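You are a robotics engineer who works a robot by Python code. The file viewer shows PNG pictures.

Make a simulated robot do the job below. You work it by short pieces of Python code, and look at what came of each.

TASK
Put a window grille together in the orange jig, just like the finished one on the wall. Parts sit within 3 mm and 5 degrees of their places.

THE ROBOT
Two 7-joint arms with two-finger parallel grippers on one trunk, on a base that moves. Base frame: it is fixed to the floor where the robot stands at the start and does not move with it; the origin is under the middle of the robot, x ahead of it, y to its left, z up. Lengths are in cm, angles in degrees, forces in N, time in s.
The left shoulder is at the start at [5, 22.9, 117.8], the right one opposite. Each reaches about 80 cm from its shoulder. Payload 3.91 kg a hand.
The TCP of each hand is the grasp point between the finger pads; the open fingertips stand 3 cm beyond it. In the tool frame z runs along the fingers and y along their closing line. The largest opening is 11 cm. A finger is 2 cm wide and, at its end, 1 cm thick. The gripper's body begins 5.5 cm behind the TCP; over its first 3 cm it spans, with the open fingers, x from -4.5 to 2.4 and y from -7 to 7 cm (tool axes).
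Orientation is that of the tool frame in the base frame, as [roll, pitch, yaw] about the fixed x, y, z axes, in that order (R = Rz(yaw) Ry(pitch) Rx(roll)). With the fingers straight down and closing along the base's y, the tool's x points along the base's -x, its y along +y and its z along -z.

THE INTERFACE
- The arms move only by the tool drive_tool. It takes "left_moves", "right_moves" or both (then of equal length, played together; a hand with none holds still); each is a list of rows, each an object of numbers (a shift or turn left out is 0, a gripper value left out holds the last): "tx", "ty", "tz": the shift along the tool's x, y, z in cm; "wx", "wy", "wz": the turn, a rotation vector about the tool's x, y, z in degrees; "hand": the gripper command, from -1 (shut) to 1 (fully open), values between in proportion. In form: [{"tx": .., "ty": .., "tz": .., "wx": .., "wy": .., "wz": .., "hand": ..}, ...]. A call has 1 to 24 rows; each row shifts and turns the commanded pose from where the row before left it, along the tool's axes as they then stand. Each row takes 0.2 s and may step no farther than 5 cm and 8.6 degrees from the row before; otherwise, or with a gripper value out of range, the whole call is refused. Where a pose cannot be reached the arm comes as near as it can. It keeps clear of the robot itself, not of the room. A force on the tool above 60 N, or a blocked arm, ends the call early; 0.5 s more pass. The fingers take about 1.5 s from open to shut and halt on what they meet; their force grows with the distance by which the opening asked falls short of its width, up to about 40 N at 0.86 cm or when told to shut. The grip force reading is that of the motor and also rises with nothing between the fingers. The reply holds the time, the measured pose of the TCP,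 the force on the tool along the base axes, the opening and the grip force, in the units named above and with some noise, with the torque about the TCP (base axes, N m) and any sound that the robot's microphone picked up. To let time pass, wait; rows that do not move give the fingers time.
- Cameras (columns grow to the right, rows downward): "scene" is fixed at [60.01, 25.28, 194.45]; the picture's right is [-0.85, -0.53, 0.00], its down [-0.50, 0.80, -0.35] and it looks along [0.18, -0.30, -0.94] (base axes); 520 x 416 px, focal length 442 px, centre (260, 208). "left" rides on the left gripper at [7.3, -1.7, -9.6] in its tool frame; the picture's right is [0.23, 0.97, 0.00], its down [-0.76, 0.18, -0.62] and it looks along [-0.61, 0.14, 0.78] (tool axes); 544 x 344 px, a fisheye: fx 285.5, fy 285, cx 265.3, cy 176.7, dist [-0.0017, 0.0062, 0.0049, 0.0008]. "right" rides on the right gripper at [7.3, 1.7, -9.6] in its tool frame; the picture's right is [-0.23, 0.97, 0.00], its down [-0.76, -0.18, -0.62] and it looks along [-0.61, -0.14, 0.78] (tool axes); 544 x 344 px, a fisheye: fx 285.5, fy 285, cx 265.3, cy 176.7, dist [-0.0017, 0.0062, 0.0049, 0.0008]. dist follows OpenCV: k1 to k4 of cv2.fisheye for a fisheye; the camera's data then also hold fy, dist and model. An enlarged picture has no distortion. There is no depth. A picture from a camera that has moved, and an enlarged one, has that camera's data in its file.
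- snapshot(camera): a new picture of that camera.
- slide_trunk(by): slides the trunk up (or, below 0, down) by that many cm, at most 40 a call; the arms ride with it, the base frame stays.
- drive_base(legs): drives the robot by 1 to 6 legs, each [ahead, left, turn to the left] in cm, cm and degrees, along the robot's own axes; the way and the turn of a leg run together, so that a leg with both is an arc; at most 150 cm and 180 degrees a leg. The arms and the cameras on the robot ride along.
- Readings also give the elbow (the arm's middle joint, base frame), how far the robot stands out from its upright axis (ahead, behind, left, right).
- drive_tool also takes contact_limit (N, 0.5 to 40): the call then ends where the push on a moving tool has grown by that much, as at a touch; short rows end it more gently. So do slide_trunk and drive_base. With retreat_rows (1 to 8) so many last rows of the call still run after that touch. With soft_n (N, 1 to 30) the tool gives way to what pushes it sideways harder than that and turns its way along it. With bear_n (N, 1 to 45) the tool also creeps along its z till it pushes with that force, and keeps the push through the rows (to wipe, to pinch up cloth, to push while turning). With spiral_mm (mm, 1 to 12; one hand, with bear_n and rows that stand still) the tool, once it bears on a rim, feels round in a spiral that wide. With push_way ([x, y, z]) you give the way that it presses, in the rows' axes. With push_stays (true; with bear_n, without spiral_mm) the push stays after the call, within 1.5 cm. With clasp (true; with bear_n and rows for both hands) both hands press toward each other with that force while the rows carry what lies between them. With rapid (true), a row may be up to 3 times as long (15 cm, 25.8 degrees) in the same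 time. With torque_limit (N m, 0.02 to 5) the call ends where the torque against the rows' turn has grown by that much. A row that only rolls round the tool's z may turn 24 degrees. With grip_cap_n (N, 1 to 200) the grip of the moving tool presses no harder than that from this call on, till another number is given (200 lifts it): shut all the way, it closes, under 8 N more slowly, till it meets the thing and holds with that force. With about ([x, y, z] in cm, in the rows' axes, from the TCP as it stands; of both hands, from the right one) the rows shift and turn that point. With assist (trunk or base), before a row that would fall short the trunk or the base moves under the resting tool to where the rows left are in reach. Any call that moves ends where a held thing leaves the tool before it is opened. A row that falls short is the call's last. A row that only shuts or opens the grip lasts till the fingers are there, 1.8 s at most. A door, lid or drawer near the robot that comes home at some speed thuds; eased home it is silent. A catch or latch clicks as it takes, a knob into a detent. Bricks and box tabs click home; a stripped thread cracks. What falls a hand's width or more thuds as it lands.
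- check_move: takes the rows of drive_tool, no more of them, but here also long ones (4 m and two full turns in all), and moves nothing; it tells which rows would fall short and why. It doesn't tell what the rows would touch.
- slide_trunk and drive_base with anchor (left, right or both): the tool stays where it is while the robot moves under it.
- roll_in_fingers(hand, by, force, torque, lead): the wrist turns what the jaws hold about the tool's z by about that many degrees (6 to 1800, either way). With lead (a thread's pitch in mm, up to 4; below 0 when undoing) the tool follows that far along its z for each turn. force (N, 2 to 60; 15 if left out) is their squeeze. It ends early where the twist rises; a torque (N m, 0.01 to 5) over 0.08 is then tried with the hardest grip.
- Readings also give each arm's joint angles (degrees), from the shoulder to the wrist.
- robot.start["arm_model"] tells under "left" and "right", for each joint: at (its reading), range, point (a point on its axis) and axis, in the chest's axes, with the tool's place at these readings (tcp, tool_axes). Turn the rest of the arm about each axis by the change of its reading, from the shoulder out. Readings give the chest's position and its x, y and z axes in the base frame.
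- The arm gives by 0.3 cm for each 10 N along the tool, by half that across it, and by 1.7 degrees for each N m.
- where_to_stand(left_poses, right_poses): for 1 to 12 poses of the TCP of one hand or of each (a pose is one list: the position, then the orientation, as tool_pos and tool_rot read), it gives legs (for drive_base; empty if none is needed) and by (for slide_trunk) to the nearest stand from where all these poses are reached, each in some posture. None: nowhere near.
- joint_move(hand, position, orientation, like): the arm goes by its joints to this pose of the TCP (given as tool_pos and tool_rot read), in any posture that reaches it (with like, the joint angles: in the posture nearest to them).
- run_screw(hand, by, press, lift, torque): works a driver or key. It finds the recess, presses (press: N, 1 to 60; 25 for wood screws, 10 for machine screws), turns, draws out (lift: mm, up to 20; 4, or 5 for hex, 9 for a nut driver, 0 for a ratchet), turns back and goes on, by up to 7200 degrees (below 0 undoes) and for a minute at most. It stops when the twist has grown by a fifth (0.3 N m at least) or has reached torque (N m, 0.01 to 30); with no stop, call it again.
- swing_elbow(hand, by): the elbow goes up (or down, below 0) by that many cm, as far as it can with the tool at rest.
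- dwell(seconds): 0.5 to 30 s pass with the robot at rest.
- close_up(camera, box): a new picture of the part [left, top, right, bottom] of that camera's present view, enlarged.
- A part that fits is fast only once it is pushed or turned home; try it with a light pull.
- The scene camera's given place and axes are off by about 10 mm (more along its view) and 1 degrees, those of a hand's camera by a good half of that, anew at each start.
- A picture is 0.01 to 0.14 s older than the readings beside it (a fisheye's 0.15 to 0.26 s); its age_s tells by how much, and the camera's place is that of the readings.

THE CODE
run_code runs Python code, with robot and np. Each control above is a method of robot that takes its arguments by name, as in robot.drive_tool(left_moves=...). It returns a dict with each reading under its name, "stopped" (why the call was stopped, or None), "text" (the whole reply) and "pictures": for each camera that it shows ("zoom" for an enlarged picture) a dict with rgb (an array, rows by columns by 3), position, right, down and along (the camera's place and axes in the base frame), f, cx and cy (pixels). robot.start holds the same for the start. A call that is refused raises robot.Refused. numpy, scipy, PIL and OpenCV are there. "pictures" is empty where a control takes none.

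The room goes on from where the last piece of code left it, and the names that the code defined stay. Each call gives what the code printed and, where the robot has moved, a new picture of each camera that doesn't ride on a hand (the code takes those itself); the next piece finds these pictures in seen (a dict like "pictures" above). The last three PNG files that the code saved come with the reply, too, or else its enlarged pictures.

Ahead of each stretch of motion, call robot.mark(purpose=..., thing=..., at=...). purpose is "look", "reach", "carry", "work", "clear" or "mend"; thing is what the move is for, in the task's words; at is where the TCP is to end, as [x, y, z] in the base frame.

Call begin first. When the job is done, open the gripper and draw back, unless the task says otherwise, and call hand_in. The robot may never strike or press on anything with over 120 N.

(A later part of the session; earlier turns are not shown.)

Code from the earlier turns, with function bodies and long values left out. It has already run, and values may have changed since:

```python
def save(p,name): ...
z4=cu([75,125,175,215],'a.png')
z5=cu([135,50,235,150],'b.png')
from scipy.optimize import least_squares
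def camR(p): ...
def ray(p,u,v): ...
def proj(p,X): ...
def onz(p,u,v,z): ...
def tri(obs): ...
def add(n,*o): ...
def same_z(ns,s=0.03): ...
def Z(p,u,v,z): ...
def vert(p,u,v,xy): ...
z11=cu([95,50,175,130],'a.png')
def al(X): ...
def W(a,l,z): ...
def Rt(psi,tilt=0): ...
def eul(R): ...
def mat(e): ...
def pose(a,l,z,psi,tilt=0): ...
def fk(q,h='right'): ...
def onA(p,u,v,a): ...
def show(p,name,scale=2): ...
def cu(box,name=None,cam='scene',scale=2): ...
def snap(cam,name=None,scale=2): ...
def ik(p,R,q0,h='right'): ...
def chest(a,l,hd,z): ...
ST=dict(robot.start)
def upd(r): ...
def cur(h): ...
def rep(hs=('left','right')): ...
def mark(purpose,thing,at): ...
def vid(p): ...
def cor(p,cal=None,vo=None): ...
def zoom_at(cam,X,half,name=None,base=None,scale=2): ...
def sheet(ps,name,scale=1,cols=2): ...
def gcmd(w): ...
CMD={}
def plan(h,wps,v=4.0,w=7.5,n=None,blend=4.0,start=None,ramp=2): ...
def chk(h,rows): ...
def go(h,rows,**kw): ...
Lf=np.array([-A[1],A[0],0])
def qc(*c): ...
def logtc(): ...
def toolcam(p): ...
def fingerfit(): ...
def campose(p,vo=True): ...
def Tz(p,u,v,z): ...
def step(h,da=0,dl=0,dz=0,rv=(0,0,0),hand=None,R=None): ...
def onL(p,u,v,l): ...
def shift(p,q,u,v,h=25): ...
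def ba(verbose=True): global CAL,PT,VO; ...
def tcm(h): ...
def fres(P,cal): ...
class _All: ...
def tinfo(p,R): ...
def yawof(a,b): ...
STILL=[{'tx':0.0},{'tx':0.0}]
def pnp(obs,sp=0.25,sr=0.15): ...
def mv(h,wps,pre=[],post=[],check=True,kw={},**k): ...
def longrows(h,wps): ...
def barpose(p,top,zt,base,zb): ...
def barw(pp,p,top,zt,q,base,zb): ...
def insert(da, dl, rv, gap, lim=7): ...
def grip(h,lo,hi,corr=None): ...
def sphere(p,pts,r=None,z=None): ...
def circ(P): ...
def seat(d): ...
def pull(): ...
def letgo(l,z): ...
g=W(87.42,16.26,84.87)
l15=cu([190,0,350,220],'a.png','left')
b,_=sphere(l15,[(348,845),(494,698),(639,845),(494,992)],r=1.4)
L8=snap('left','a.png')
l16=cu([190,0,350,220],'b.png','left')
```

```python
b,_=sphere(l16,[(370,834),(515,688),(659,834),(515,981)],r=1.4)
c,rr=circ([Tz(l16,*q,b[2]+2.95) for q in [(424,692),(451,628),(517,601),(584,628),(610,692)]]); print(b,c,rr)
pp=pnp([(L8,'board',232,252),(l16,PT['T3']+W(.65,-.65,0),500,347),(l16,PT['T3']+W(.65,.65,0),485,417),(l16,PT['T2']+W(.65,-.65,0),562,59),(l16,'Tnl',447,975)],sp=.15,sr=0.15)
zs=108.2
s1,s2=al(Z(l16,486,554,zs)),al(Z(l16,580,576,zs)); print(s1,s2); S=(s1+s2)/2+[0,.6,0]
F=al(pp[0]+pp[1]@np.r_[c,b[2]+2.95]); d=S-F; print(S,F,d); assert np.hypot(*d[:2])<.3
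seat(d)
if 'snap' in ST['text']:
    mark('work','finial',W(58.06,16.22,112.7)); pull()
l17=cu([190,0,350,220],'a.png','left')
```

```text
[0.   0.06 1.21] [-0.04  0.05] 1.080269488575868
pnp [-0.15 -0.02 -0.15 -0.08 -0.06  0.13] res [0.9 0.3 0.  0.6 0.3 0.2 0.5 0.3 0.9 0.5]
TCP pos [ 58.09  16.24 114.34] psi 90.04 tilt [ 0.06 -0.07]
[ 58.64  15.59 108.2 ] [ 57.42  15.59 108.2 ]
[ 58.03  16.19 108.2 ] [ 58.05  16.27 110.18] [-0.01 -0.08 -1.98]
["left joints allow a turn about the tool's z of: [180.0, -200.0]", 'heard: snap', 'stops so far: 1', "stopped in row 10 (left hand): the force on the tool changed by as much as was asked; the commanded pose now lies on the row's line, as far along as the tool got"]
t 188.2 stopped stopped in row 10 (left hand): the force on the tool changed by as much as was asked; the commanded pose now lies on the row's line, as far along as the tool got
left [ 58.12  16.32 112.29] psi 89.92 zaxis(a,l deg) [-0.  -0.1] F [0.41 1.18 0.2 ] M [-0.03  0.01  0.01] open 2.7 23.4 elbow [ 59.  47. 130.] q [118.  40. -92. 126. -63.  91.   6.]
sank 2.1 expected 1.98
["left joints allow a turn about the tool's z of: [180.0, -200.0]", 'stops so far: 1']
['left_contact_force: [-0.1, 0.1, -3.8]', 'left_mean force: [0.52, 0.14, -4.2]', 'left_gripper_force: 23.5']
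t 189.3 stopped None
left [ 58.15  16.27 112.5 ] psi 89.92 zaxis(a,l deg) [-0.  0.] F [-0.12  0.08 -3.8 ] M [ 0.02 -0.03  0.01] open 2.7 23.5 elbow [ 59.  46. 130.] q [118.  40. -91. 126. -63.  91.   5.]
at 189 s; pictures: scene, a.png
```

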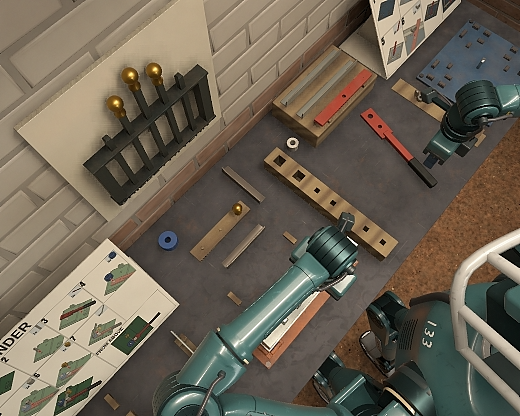

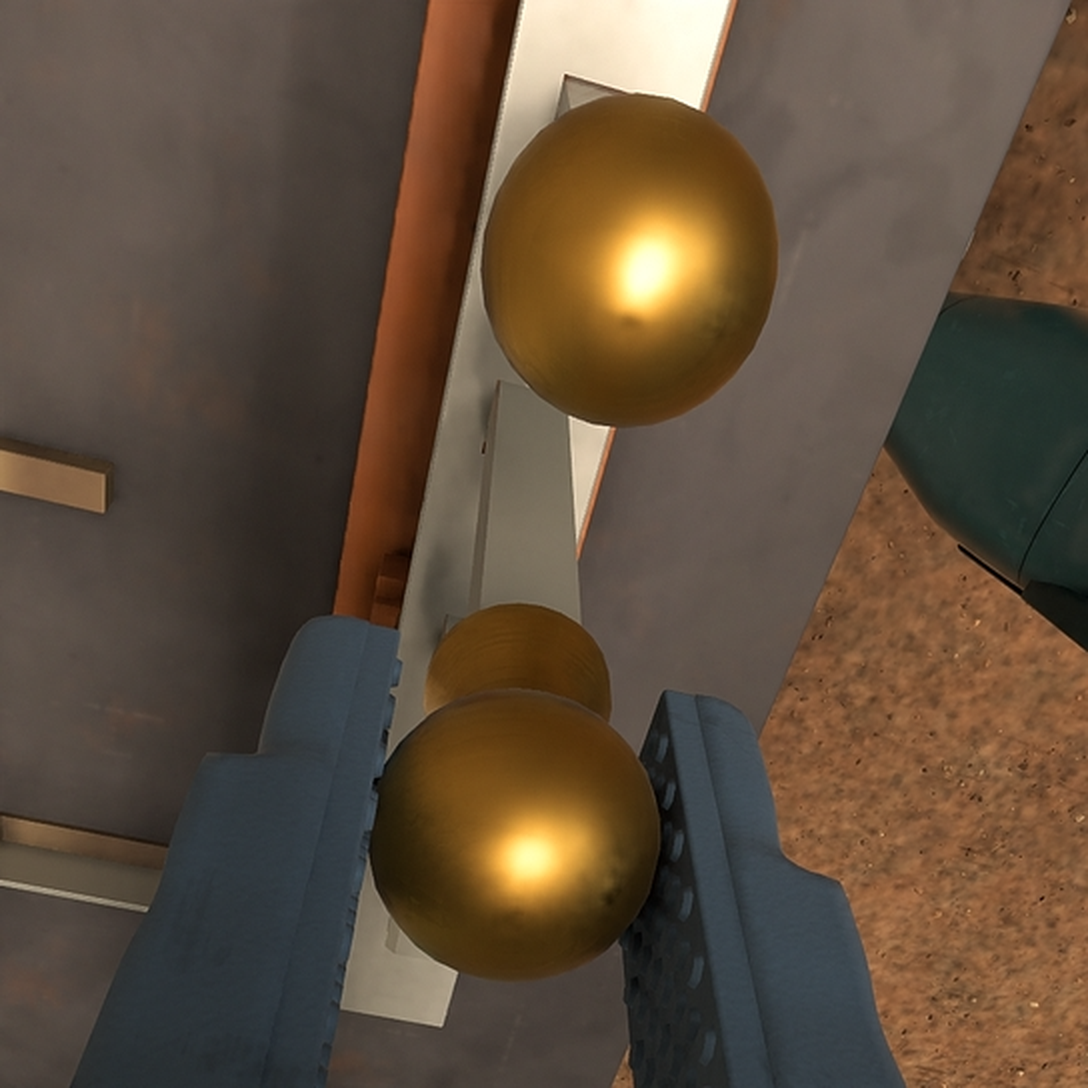

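```python
letgo(16.2,112.3)
CMD['left']=(W(58.06,16.16,112.3),Rt(90))
g=W(87.47,9.24,84.87)
mark('reach','finial',g)
mv('left',[(W(58.06,16.16,118.3),Rt(90)),(W(68,14,116.5),Rt(90)),(W(87.47,9.24,94),Rt(90)),(g,Rt(90))],v=3.6,blend=[2.5,5,4],ramp=3,post=STILL); rep(['left'])
l18=cu([190,0,350,220],'a.png','left'); za=cu([245,225,375,365],'b.png')
```

```text
["left joints allow a turn about the tool's z of: [180.0, -200.0]", 'stops so far: 1']
rows 20
["left joints allow a turn about the tool's z of: [120.0, -220.0]", 'stops so far: 1']
t 194.5 stopped None
left [87.41  9.22 84.66] psi 89.92 zaxis(a,l deg) [-0.  0.] F [ 0.43 -0.13  0.5 ] M [ 0.02  0.02 -0.05] open 4.58 0.0 elbow [ 64.  27. 112.] q [  79.    4. -103.   34.  -85.   74.  -49.]
at 195 s; pictures: scene, a.png, b.png
```

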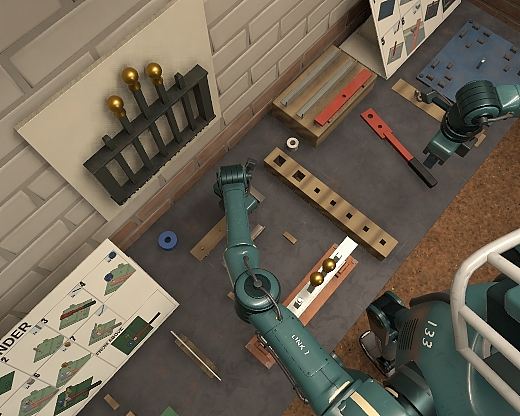

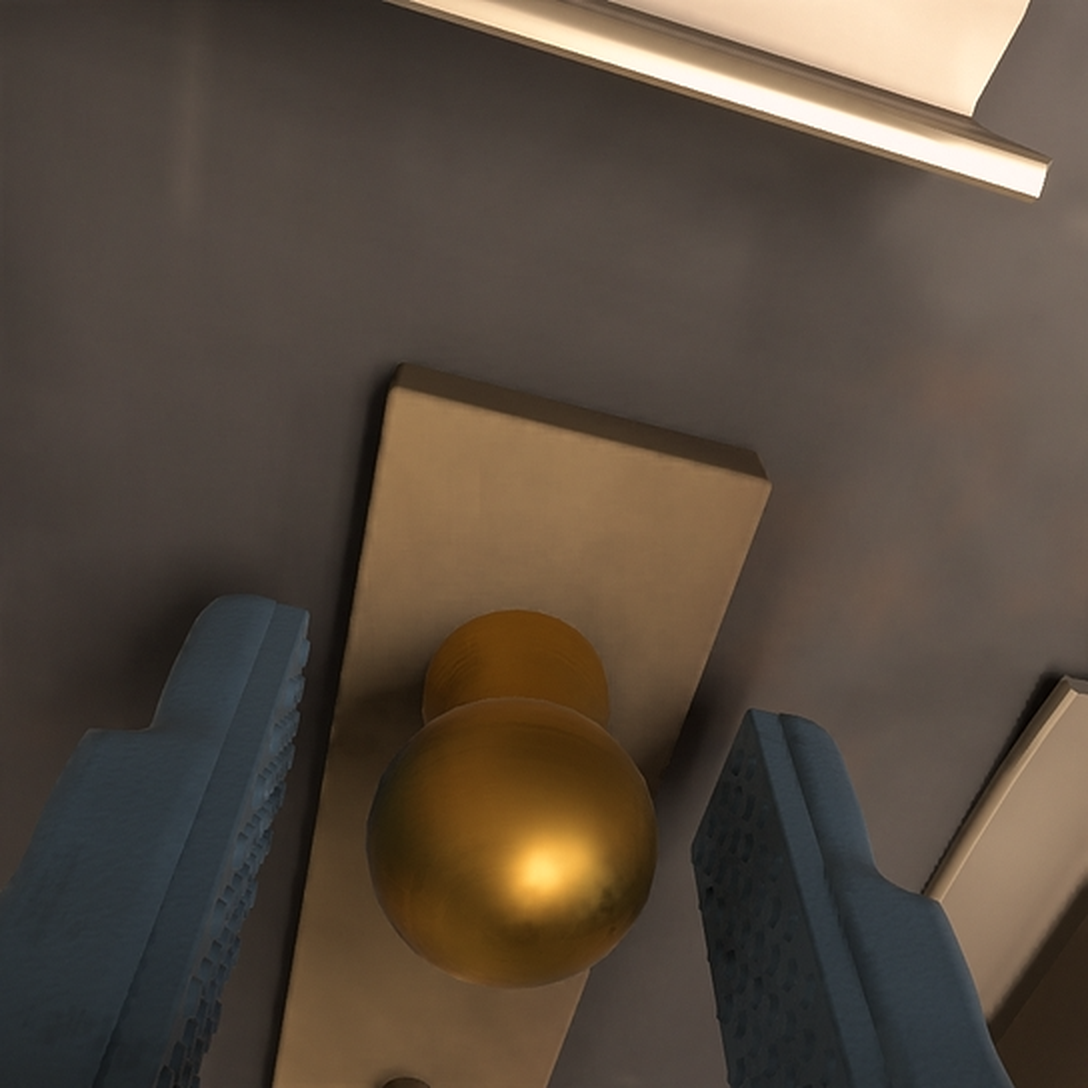

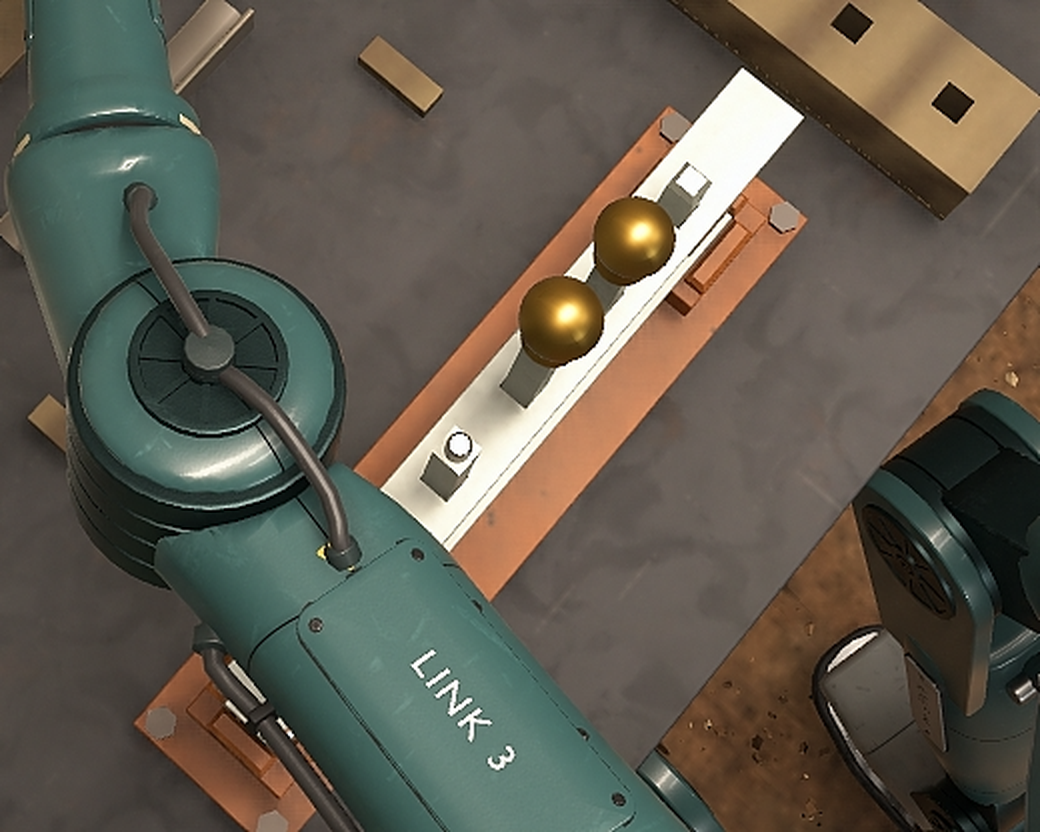

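```python
grip('left',2.5,2.85); CMD['left']=(W(87.48,9.21,84.78),Rt(90))
mark('carry','finial',W(58.09,20.72,109.3))
mv('left',[(W(87.48,9.21,92),Rt(90)),(W(70,20.5,113.5),Rt(108)),(W(58.1,20.72,113.4),Rt(112)),(W(58.1,20.72,111.45),Rt(112))],v=3.6,blend=[3.5,6,1.5],ramp=3,post=STILL); rep(['left'])
L9=snap('left','a.png'); l19=cu([190,0,350,220],'b.png','left')
```

```text
["left joints allow a turn about the tool's z of: [120.0, -220.0]", 'stops so far: 1']
t 195.7 stopped None
left [87.42  9.24 84.68] psi 89.92 zaxis(a,l deg) [ 0.1 -0. ] F [-0.2  -0.03  0.4 ] M [ 0.01 -0.01  0.01] open 2.7 22.8 elbow [ 64.  27. 112.] q [  79.    4. -103.   34.  -85.   74.  -49.]
rows 19
["left joints allow a turn about the tool's z of: [200.0, -170.0]", 'stops so far: 1']
t 199.6 stopped None
left [ 58.    20.87 111.34] psi 112.12 zaxis(a,l deg) [-0.35  0.07] F [-0.53  0.72 -0.5 ] M [-0.02 -0.03 -0.02] open 2.7 22.4 elbow [ 56.  51. 129.] q [120.  50. -94. 131. -64.  91.  23.]
at 200 s; pictures: scene, a.png, b.png
```

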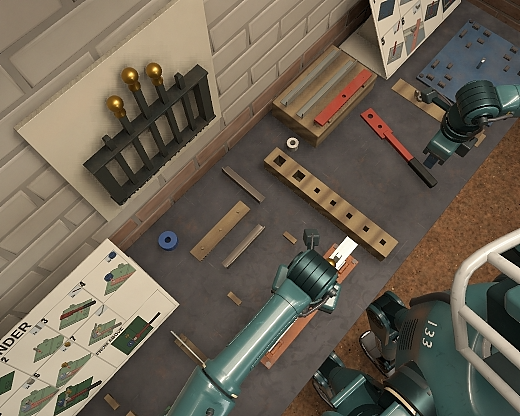

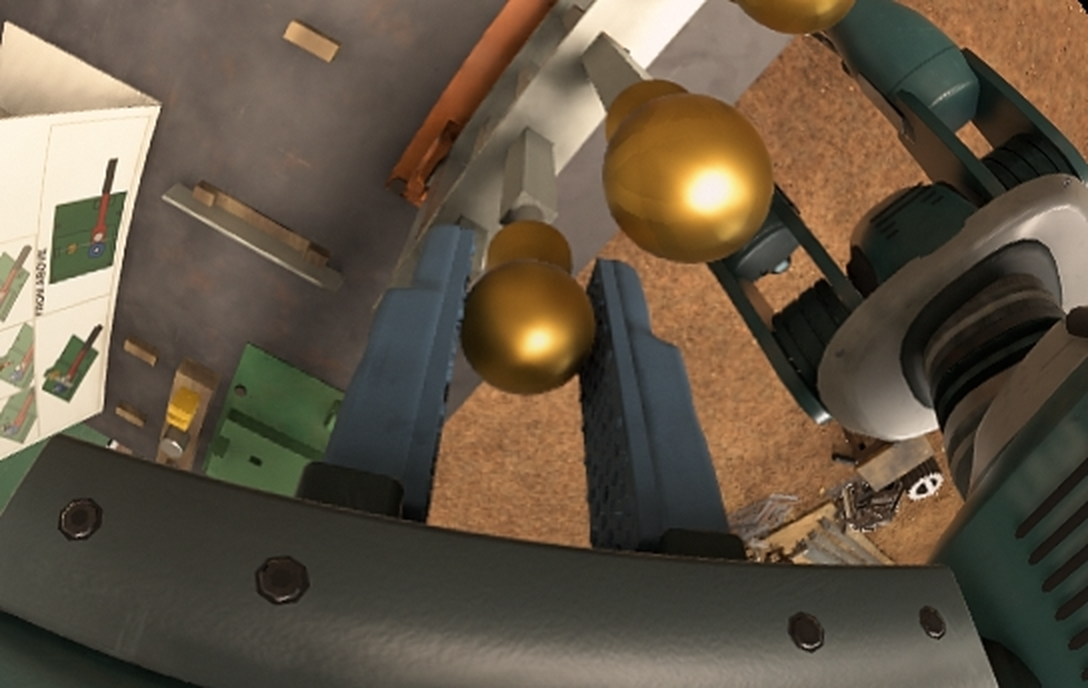

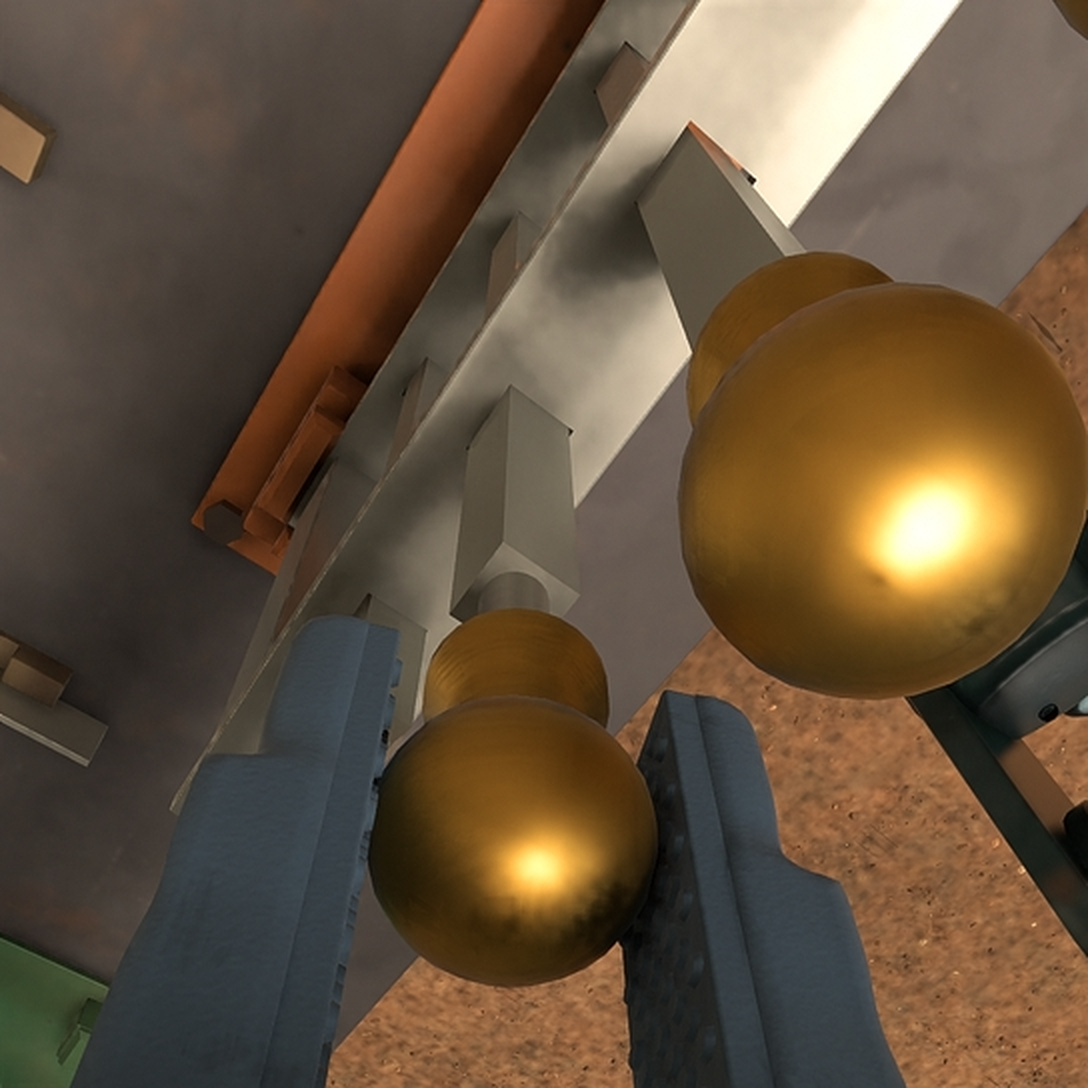

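```python
b,_=sphere(l19,[(369,841),(512,696),(657,841),(512,987)],r=1.4)
c,rr=circ([Tz(l19,*q,b[2]+2.95) for q in [(424,699),(451,635),(516,608),(582,635),(608,699)]]); print(b,c,rr)
pp=pnp([(L9,'board',161,104),(l19,PT['T3']+W(.65,-.65,0),690,121),(l19,PT['T3']+W(-.65,-.65,0),757,179),(l19,PT['T4']+W(.65,-.65,0),511,385),(l19,PT['T4']+W(-.65,-.65,0),574,431),(l19,'Tfl',172,810),(l19,'b_fl',221,525)],sp=.15,sr=0.2)
bc,_=sphere(l19,[(679,500),(890,283),(865,699),(720,390),(730,640),(1020,640)],r=1.4); print('middle ball',al(pp[0]+pp[1]@bc))
zs=105.18
s1,s2=al(Z(l19,449,613,zs)),al(Z(l19,579,595,zs)); print(s1,s2); S=(s1+s2)/2
F=al(pp[0]+pp[1]@np.r_[c,b[2]+2.95]); d=S-F; print(S,F,d); assert np.hypot(*d[:2])<.3
seat(d)
if 'snap' in ST['text']:
    mark('work','finial',W(58.09,20.72,109.7)); pull()
l20=cu([190,0,350,220],'a.png','left')
```

```text
[-0.09  0.06  1.21] [-0.12  0.06] 1.0733018639931637
pnp [-0.29 -0.12 -0.15  0.02  0.13  0.04] res [0.3 0.6 0.3 0.7 0.2 1.2 0.1 0.8 0.1 0.2 0.5 0.  2.4 0.1]
TCP pos [ 58.07  20.76 111.39] psi 112.13 tilt [-0.34 -0.04]
middle ball [ 58.01  16.22 111.15]
[ 58.69  21.33 105.18] [ 57.48  20.15 105.18]
[ 58.08  20.74 105.18] [ 57.94  20.84 107.23] [ 0.14 -0.11 -2.05]
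["left joints allow a turn about the tool's z of: [200.0, -170.0]", 'heard: snap', 'stops so far: 1', "stopped in row 10 (left hand): the force on the tool changed by as much as was asked; the commanded pose now lies on the row's line, as far along as the tool got"]
t 202.3 stopped stopped in row 10 (left hand): the force on the tool changed by as much as was asked; the commanded pose now lies on the row's line, as far along as the tool got
left [ 58.18  20.69 109.28] psi 112.12 zaxis(a,l deg) [-0.22  0.02] F [-0.31  0.05  0.6 ] M [ 0.   -0.02  0.03] open 2.7 22.4 elbow [ 57.  51. 128.] q [117.  50. -96. 133. -67.  90.  23.]
sank 2.06 expected 2.05
["left joints allow a turn about the tool's z of: [200.0, -170.0]", 'stops so far: 1']
['left_contact_force: [-0.4, 0.1, -4.6]', 'left_mean force: [-0.01, -0.04, -4.1]', 'left_gripper_force: 22.6']
t 203.4 stopped None
left [ 58.21  20.72 109.63] psi 112.12 zaxis(a,l deg) [-0.35  0.07] F [-0.41  0.03 -4.6 ] M [ 0.05  0.03 -0.01] open 2.7 22.6 elbow [ 57.  51. 128.] q [117.  50. -96. 133. -67.  90.  23.]
at 203 s; pictures: scene, a.png
```

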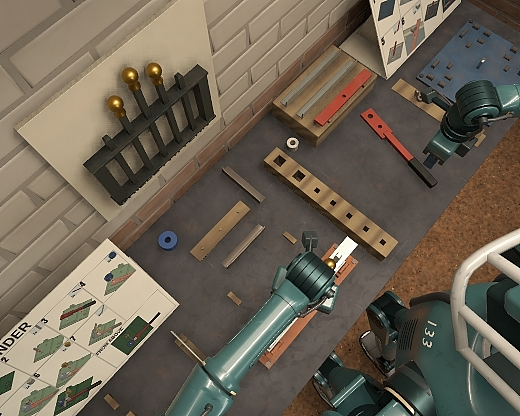

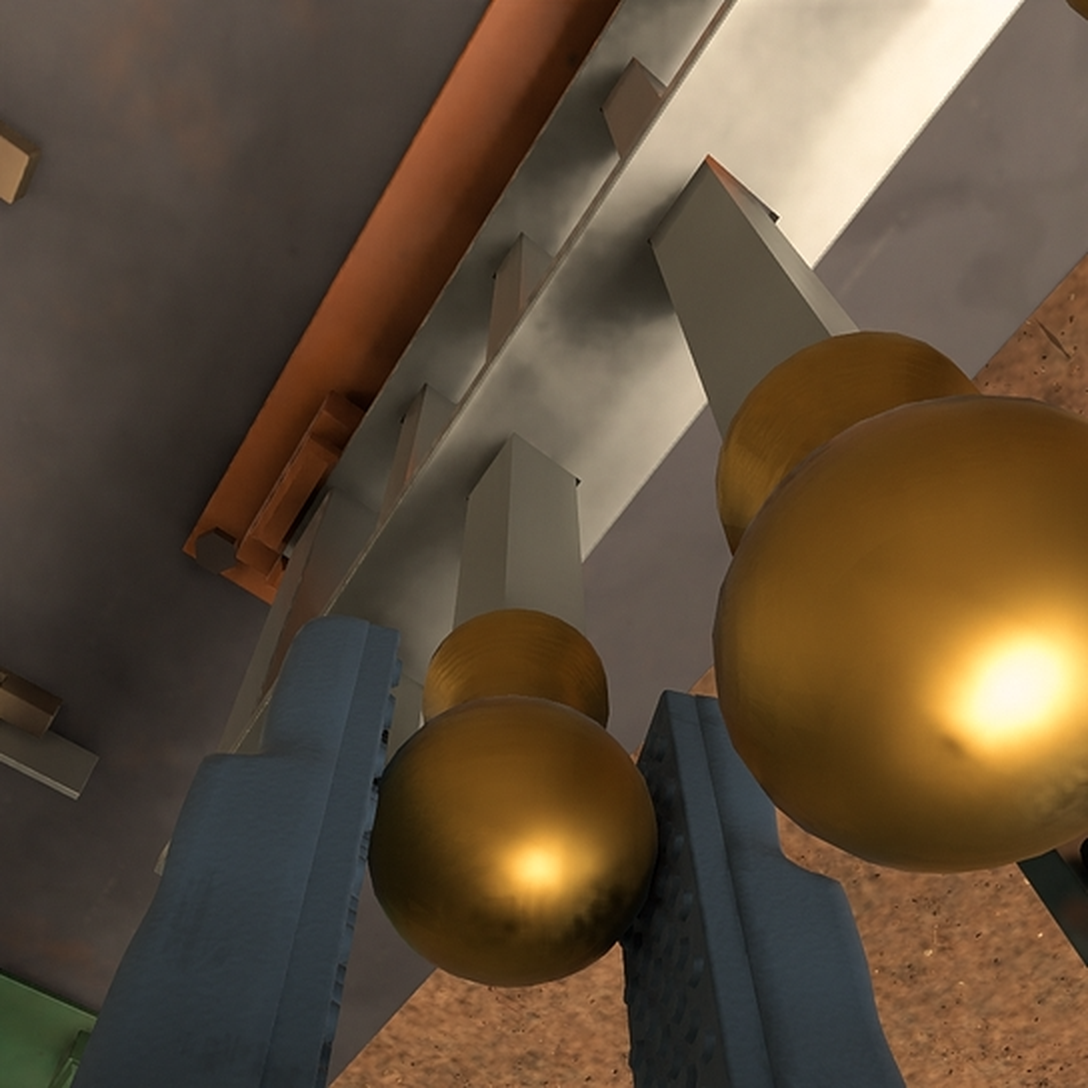

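```python
letgo(20.72,106)
CMD['left']=(W(58.19,20.68,109.28),Rt(112))
mark('reach','top rail',W(58.05,29.7,101.9))
mv('left',[(W(56.6,24.7,110.3),Rt(112),4.6),(W(58.08,29.7,108),Rt(128),0.0),(W(58.08,29.7,102.7),Rt(130),0.0)],v=2.0,blend=[1.5,2],ramp=2,post=STILL); rep(['left'])
l21=cu([190,0,350,220],'a.png','left'); R19=snap('right','b.png'); r43=zoom_at('right',W(58,3,90),70,'c.png')
```

```text
["left joints allow a turn about the tool's z of: [200.0, -170.0]", 'stops so far: 1']
rows 12
["left joints allow a turn about the tool's z of: [200.0, -140.0]", 'stops so far: 1']
t 206.8 stopped None
left [ 58.06  29.63 102.76] psi 130.12 zaxis(a,l deg) [-0. -0.] F [ 0.21 -0.07  0.2 ] M [-0.02  0.02  0.01] open 0.0 14.4 elbow [ 49.  59. 122.] q [ 110.   73. -104.  141.  -82.   89.   27.]
at 207 s; pictures: scene, a.png, b.png, c.png
```

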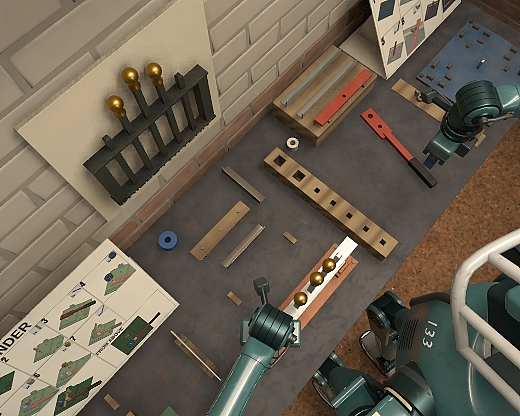

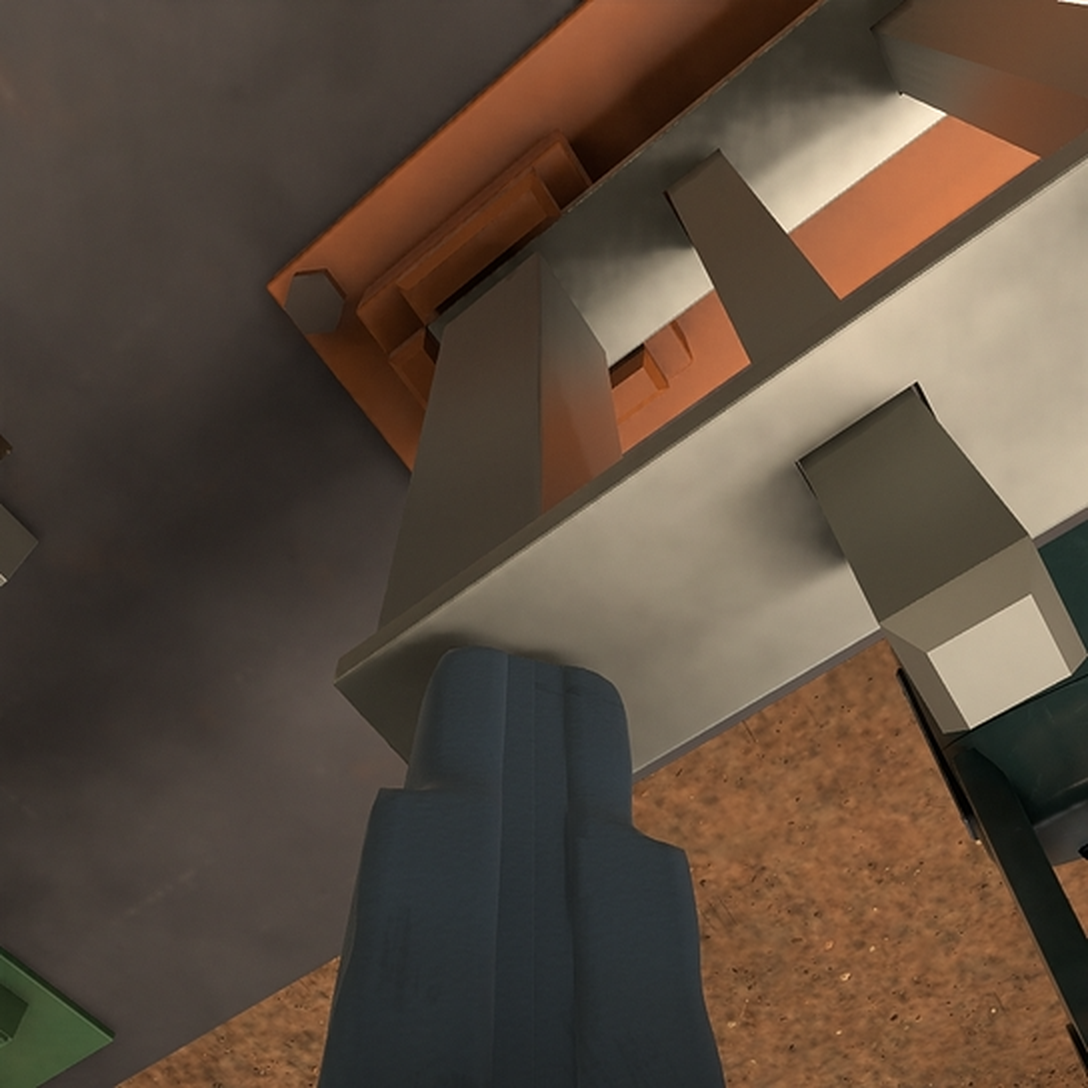

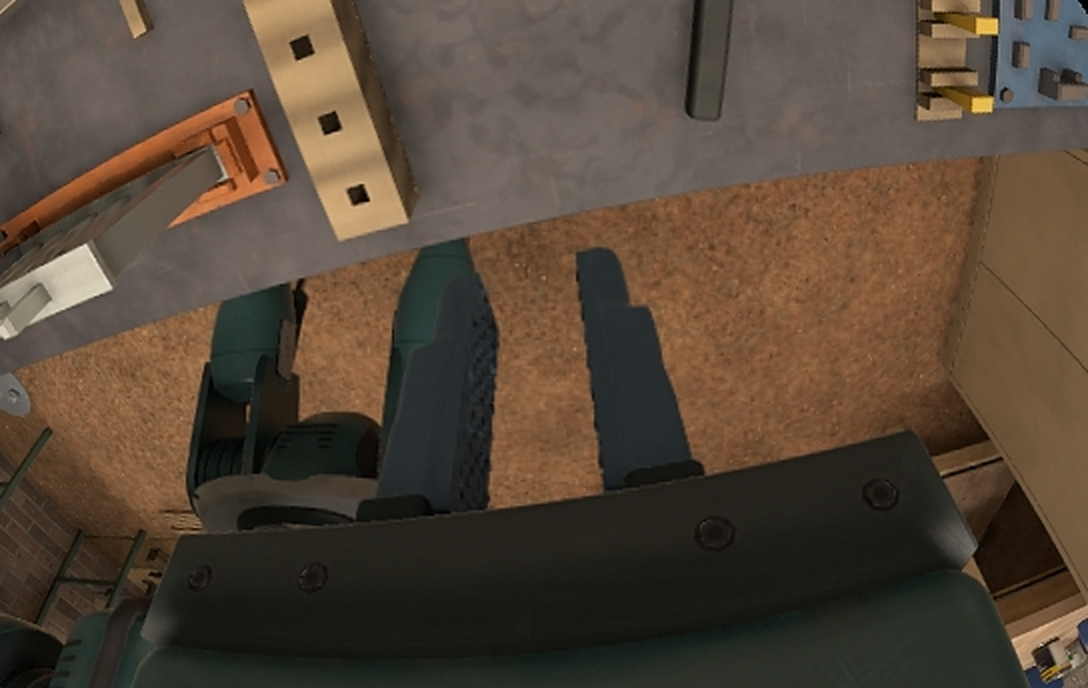

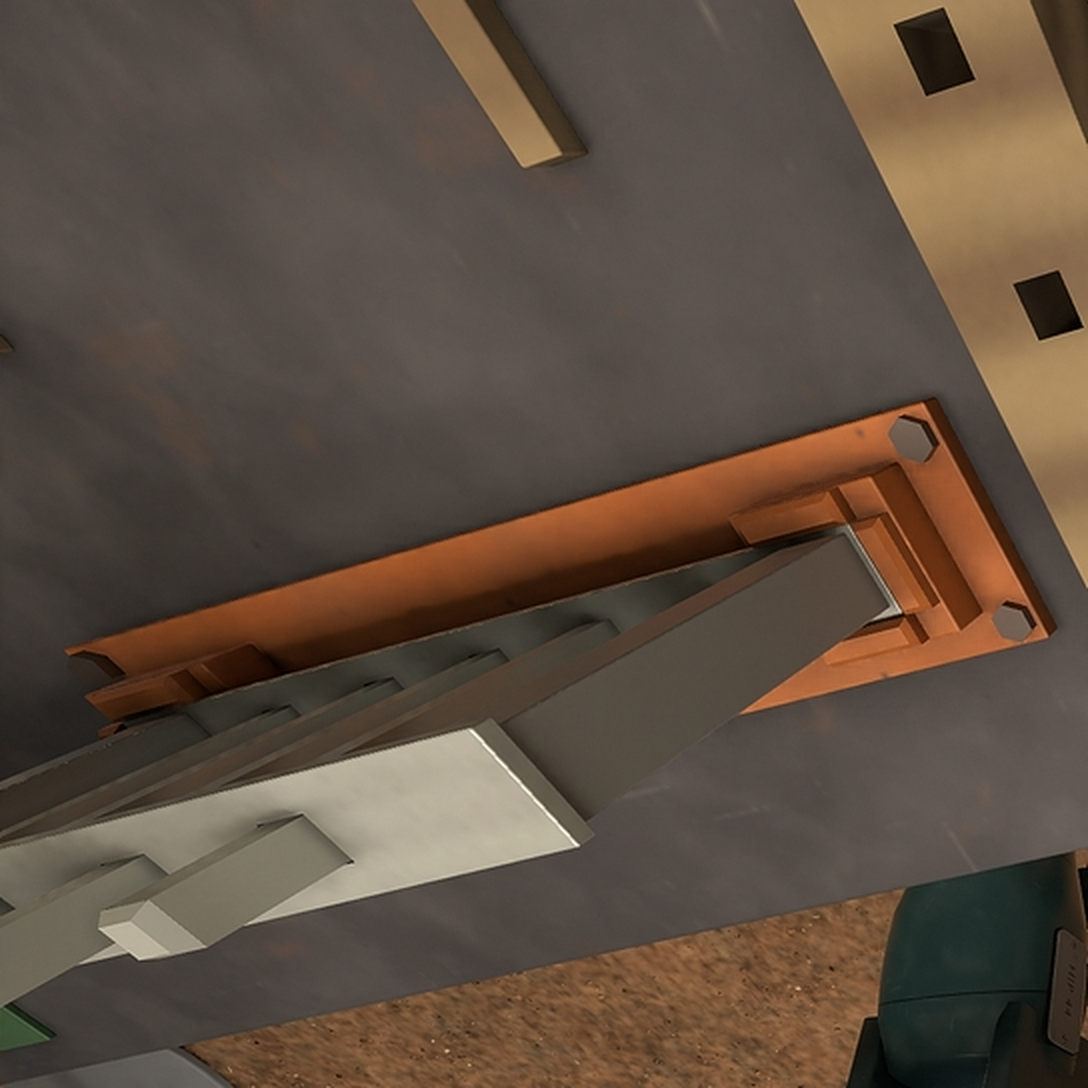

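```python
mark('work','top rail',W(58.05,29.7,101.9))
go('left',[step('left',0,0,-.35)]*2+[step('left',0,0,-.2)]*8,contact_limit=30); rep(['left'])
l22=cu([190,0,350,220],'a.png','left')
```

```text
["left joints allow a turn about the tool's z of: [200.0, -140.0]", 'stops so far: 1', "stopped in row 8 (left hand): the force on the tool changed by as much as was asked; the commanded pose now lies on the row's line, as far along as the tool got"]
t 209.0 stopped stopped in row 8 (left hand): the force on the tool changed by as much as was asked; the commanded pose now lies on the row's line, as far along as the tool got
left [ 58.13  29.77 102.12] psi 130.22 zaxis(a,l deg) [0.5  0.03] F [0.79 0.74 3.3 ] M [ 0.04 -0.01  0.  ] open 0.0 14.9 elbow [ 50.  59. 122.] q [ 109.   73. -104.  142.  -83.   89.   28.]
at 209 s; pictures: scene, a.png
```

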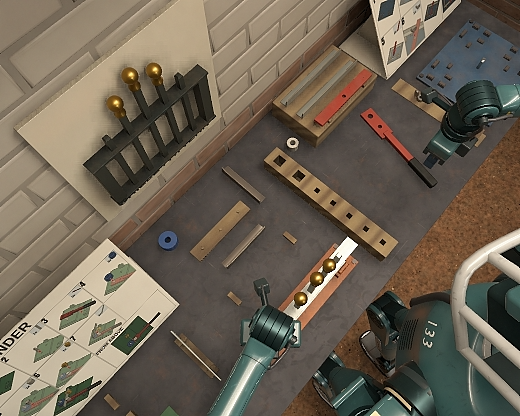

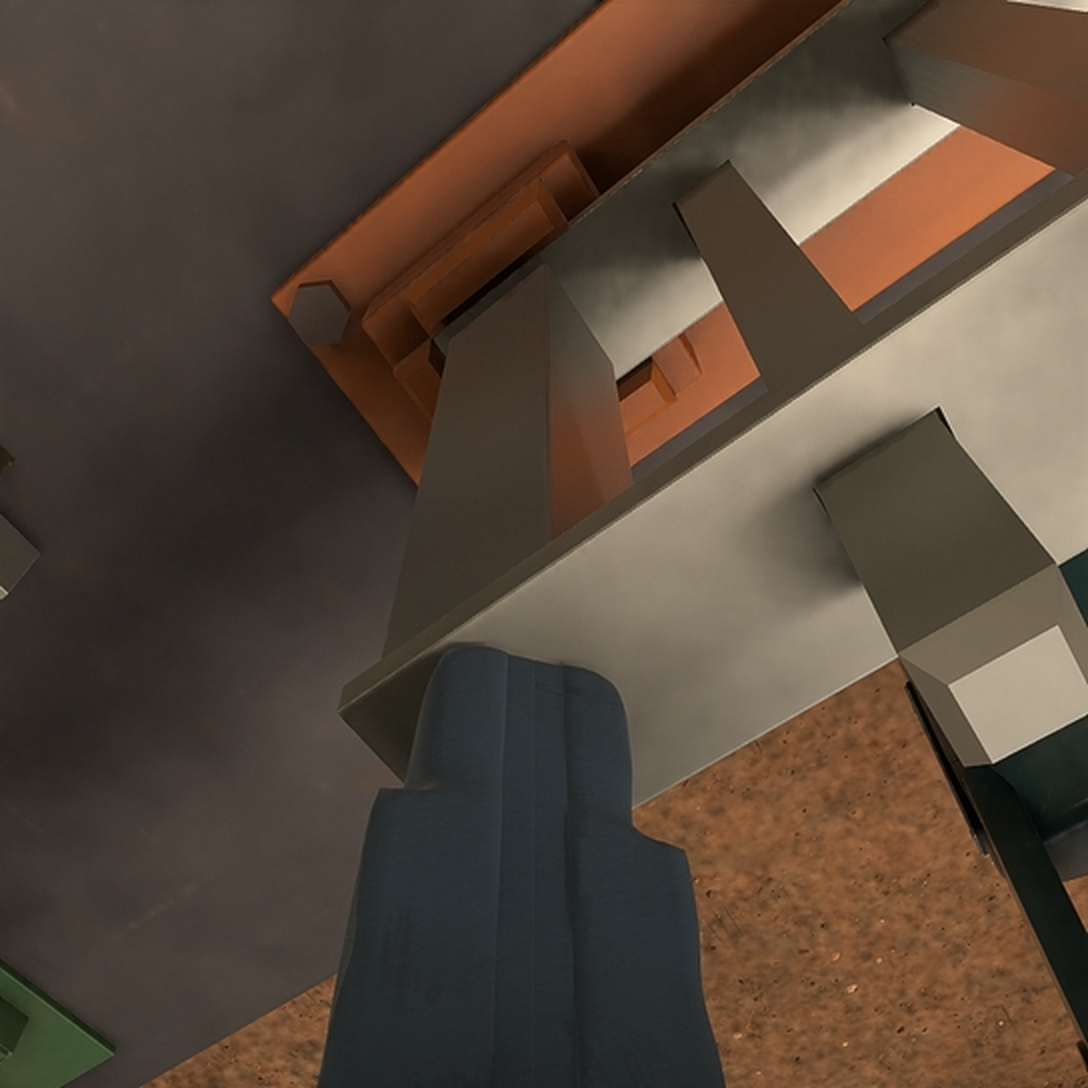

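```python
CMD['left']=(W(58.1,29.72,102.05),Rt(130))
park=W(56,50,112)
mark('clear','window grille',park)
rows=plan('left',[(W(58.1,30.5,106),Rt(130)),(W(57.5,37,108.5),Rt(130)),(park,Rt(130),11)],start=CMD['left'],v=3.0,blend=[2,2],ramp=2)
chk('left',rows)
r=upd(robot.drive_tool(left_moves=rows,right_moves=[{'hand':1}]*len(rows))); rep(); print([l for l in r['text'].split('\n') if 'heard' in l])
za=cu([245,225,375,365],'a.png'); S1=snap('scene','b.png'); r44=zoom_at('right',W(58,3,90),70,'c.png')
```

```text
11 every row is in reach
t 211.8 stopped None
left [ 55.74  50.04 112.17] psi 130.02 zaxis(a,l deg) [ 0.19 -0.23] F [-0.08  0.49  0.9 ] M [ 0.01 -0.02  0.  ] open 10.94 0.1 elbow [ 32.  63. 118.] q [101. 108. -71. 127. -74. 115. -18.]
right [ 55.97 -21.96 111.01] psi 179.92 zaxis(a,l deg) [0.2 0.1] F [ 0.23 -0.16  0.9 ] M [-0.02 -0.01  0.01] open 10.95 0.0 elbow [ 34. -43. 127.] q [ 128.   65. -110.  123.  -69.   94.   46.]
[]
at 212 s; pictures: scene, a.png, b.png, c.png
```

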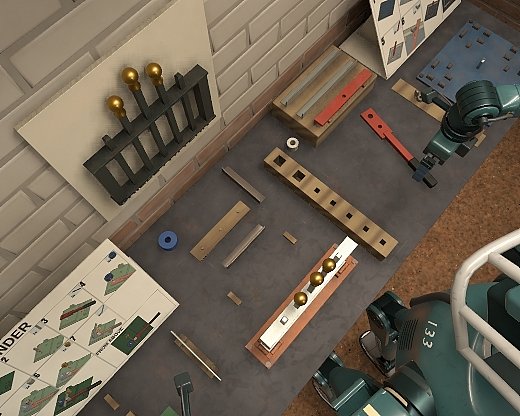

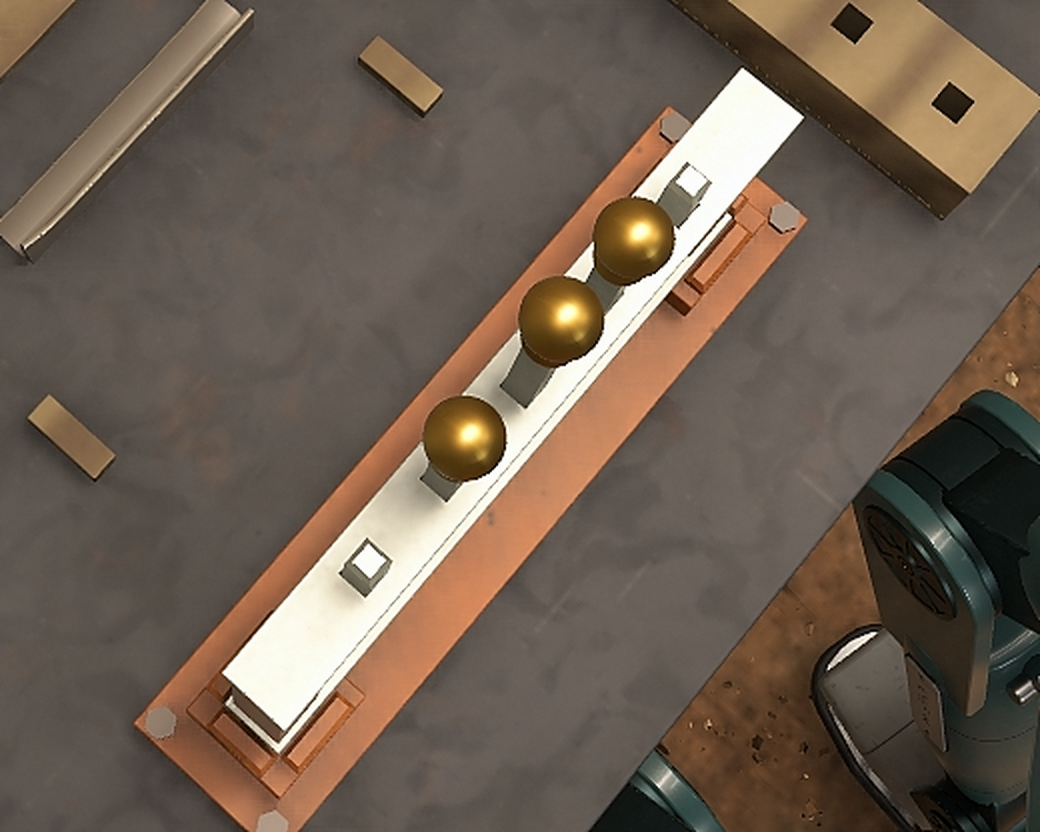

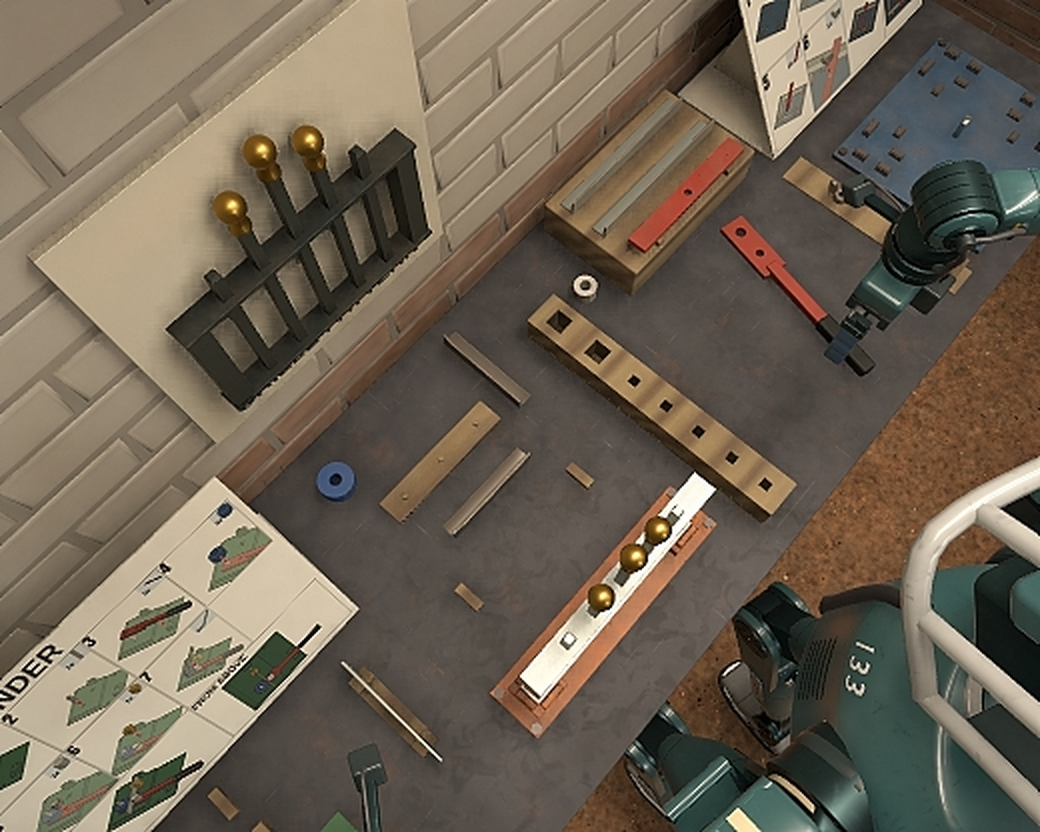

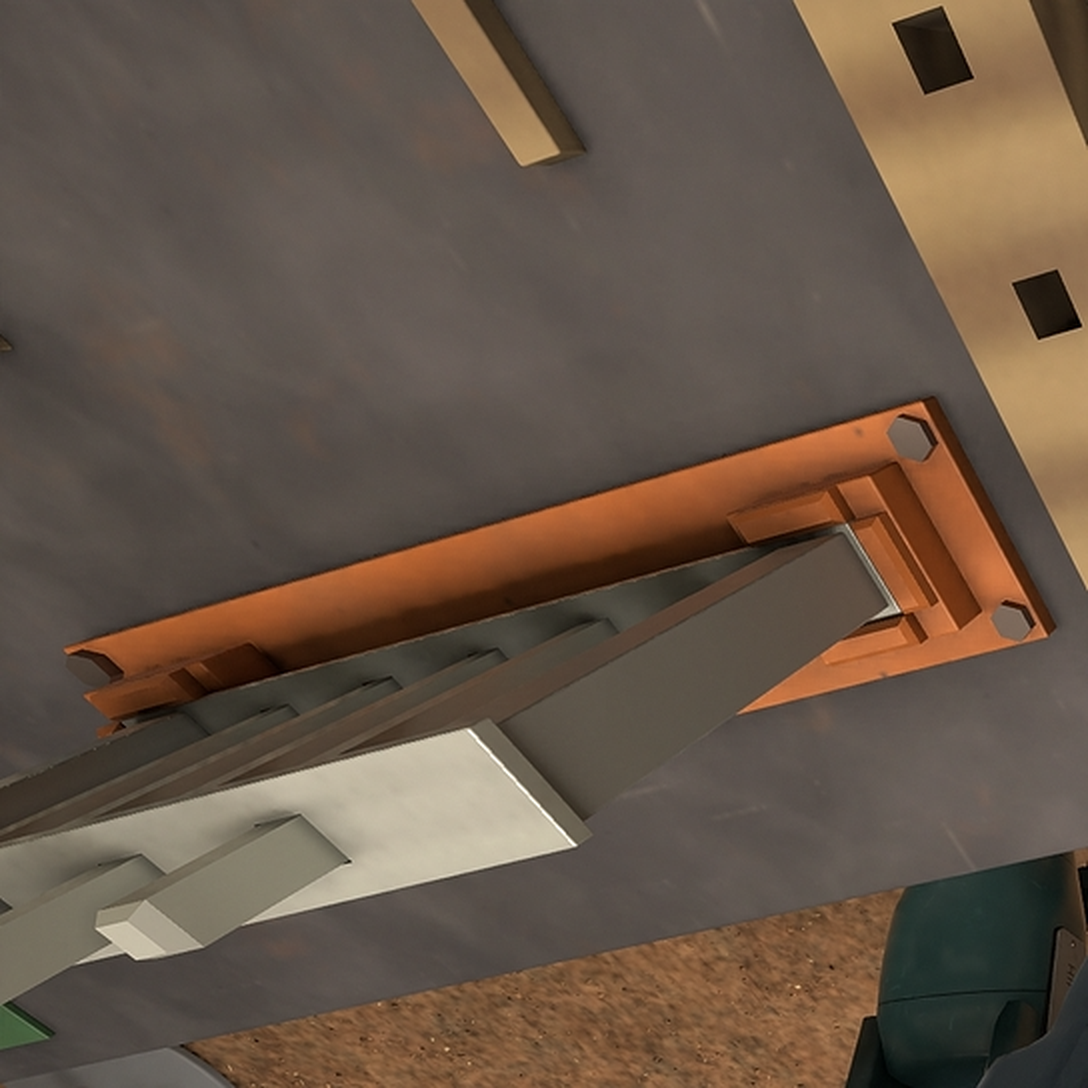

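```python
JCm=al(np.mean([PT[n] for n in('b_nr','b_fr','b_nl','b_fl')],0)); print('jig middle',JCm)
for n,uv,z,dl in (('short R',(691,180),102.75,-9),('ball R',(634,237),108.15,-4.5),('ball M',(561,318),111.15,0),('ball L',(464,437),108.15,4.5),('short L',(368,560),102.75,9)):
    print(n,(al(Z(za,*uv,z))-JCm-[0,dl,0])[:2])
print('top rail middle',np.mean([al(Z(za,*uv,98.9)) for uv in [(743,68),(804,116),(284,730),(222,672)]],0)[:2]-JCm[:2])
# model: fix its scale by the 30 cm rail
cs=[(z4,128,366),(z4,228,456),(z5,625,116),(z5,712,184)]
zm=least_squares(lambda z:np.linalg.norm((Z(*cs[0],z[0])+Z(*cs[1],z[0])-Z(*cs[2],z[0])-Z(*cs[3],z[0]))/2)-30,[123]).x[0]
M=np.mean([Z(*c,zm) for c in cs],0)
print('model over its top rail: short',[round(vert(p,u,v,M+dl*Lf)[0][2]-zm,2) for p,u,v,dl in((z4,346,113,9),(z11,974,256,-9))],'balls',[round(vert(z11,u,v,M+dl*Lf)[0][2]-zm,2) for u,v,dl in((312,558,4.5),(466,270,0),(717,216,-4.5))],'rail gap',round(zm-vert(z4,613,560,M+W(-.62,9.62,0))[0][2],2))
print('mine: short',102.75-98.9,'balls',108.15-98.9,111.15-98.9,'rail gap',98.9-83.3)
```

```text
jig middle [57.94 16.22 81.19]
short R [ 0.14 -0.  ]
ball R [0.13 0.04]
ball M [0.09 0.04]
ball L [0.1  0.04]
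short L [0.09 0.02]
top rail middle [ 0.11 -0.04]
model over its top rail: short [np.float64(3.75), np.float64(3.77)] balls [np.float64(9.26), np.float64(12.25), np.float64(9.25)] rail gap 15.65
mine: short 3.8499999999999943 balls 9.25 12.25 rail gap 15.600000000000009
at 212 s; pictures: none, as the robot has not moved
```

Request:
hand_in()

```text
Handed in.
```

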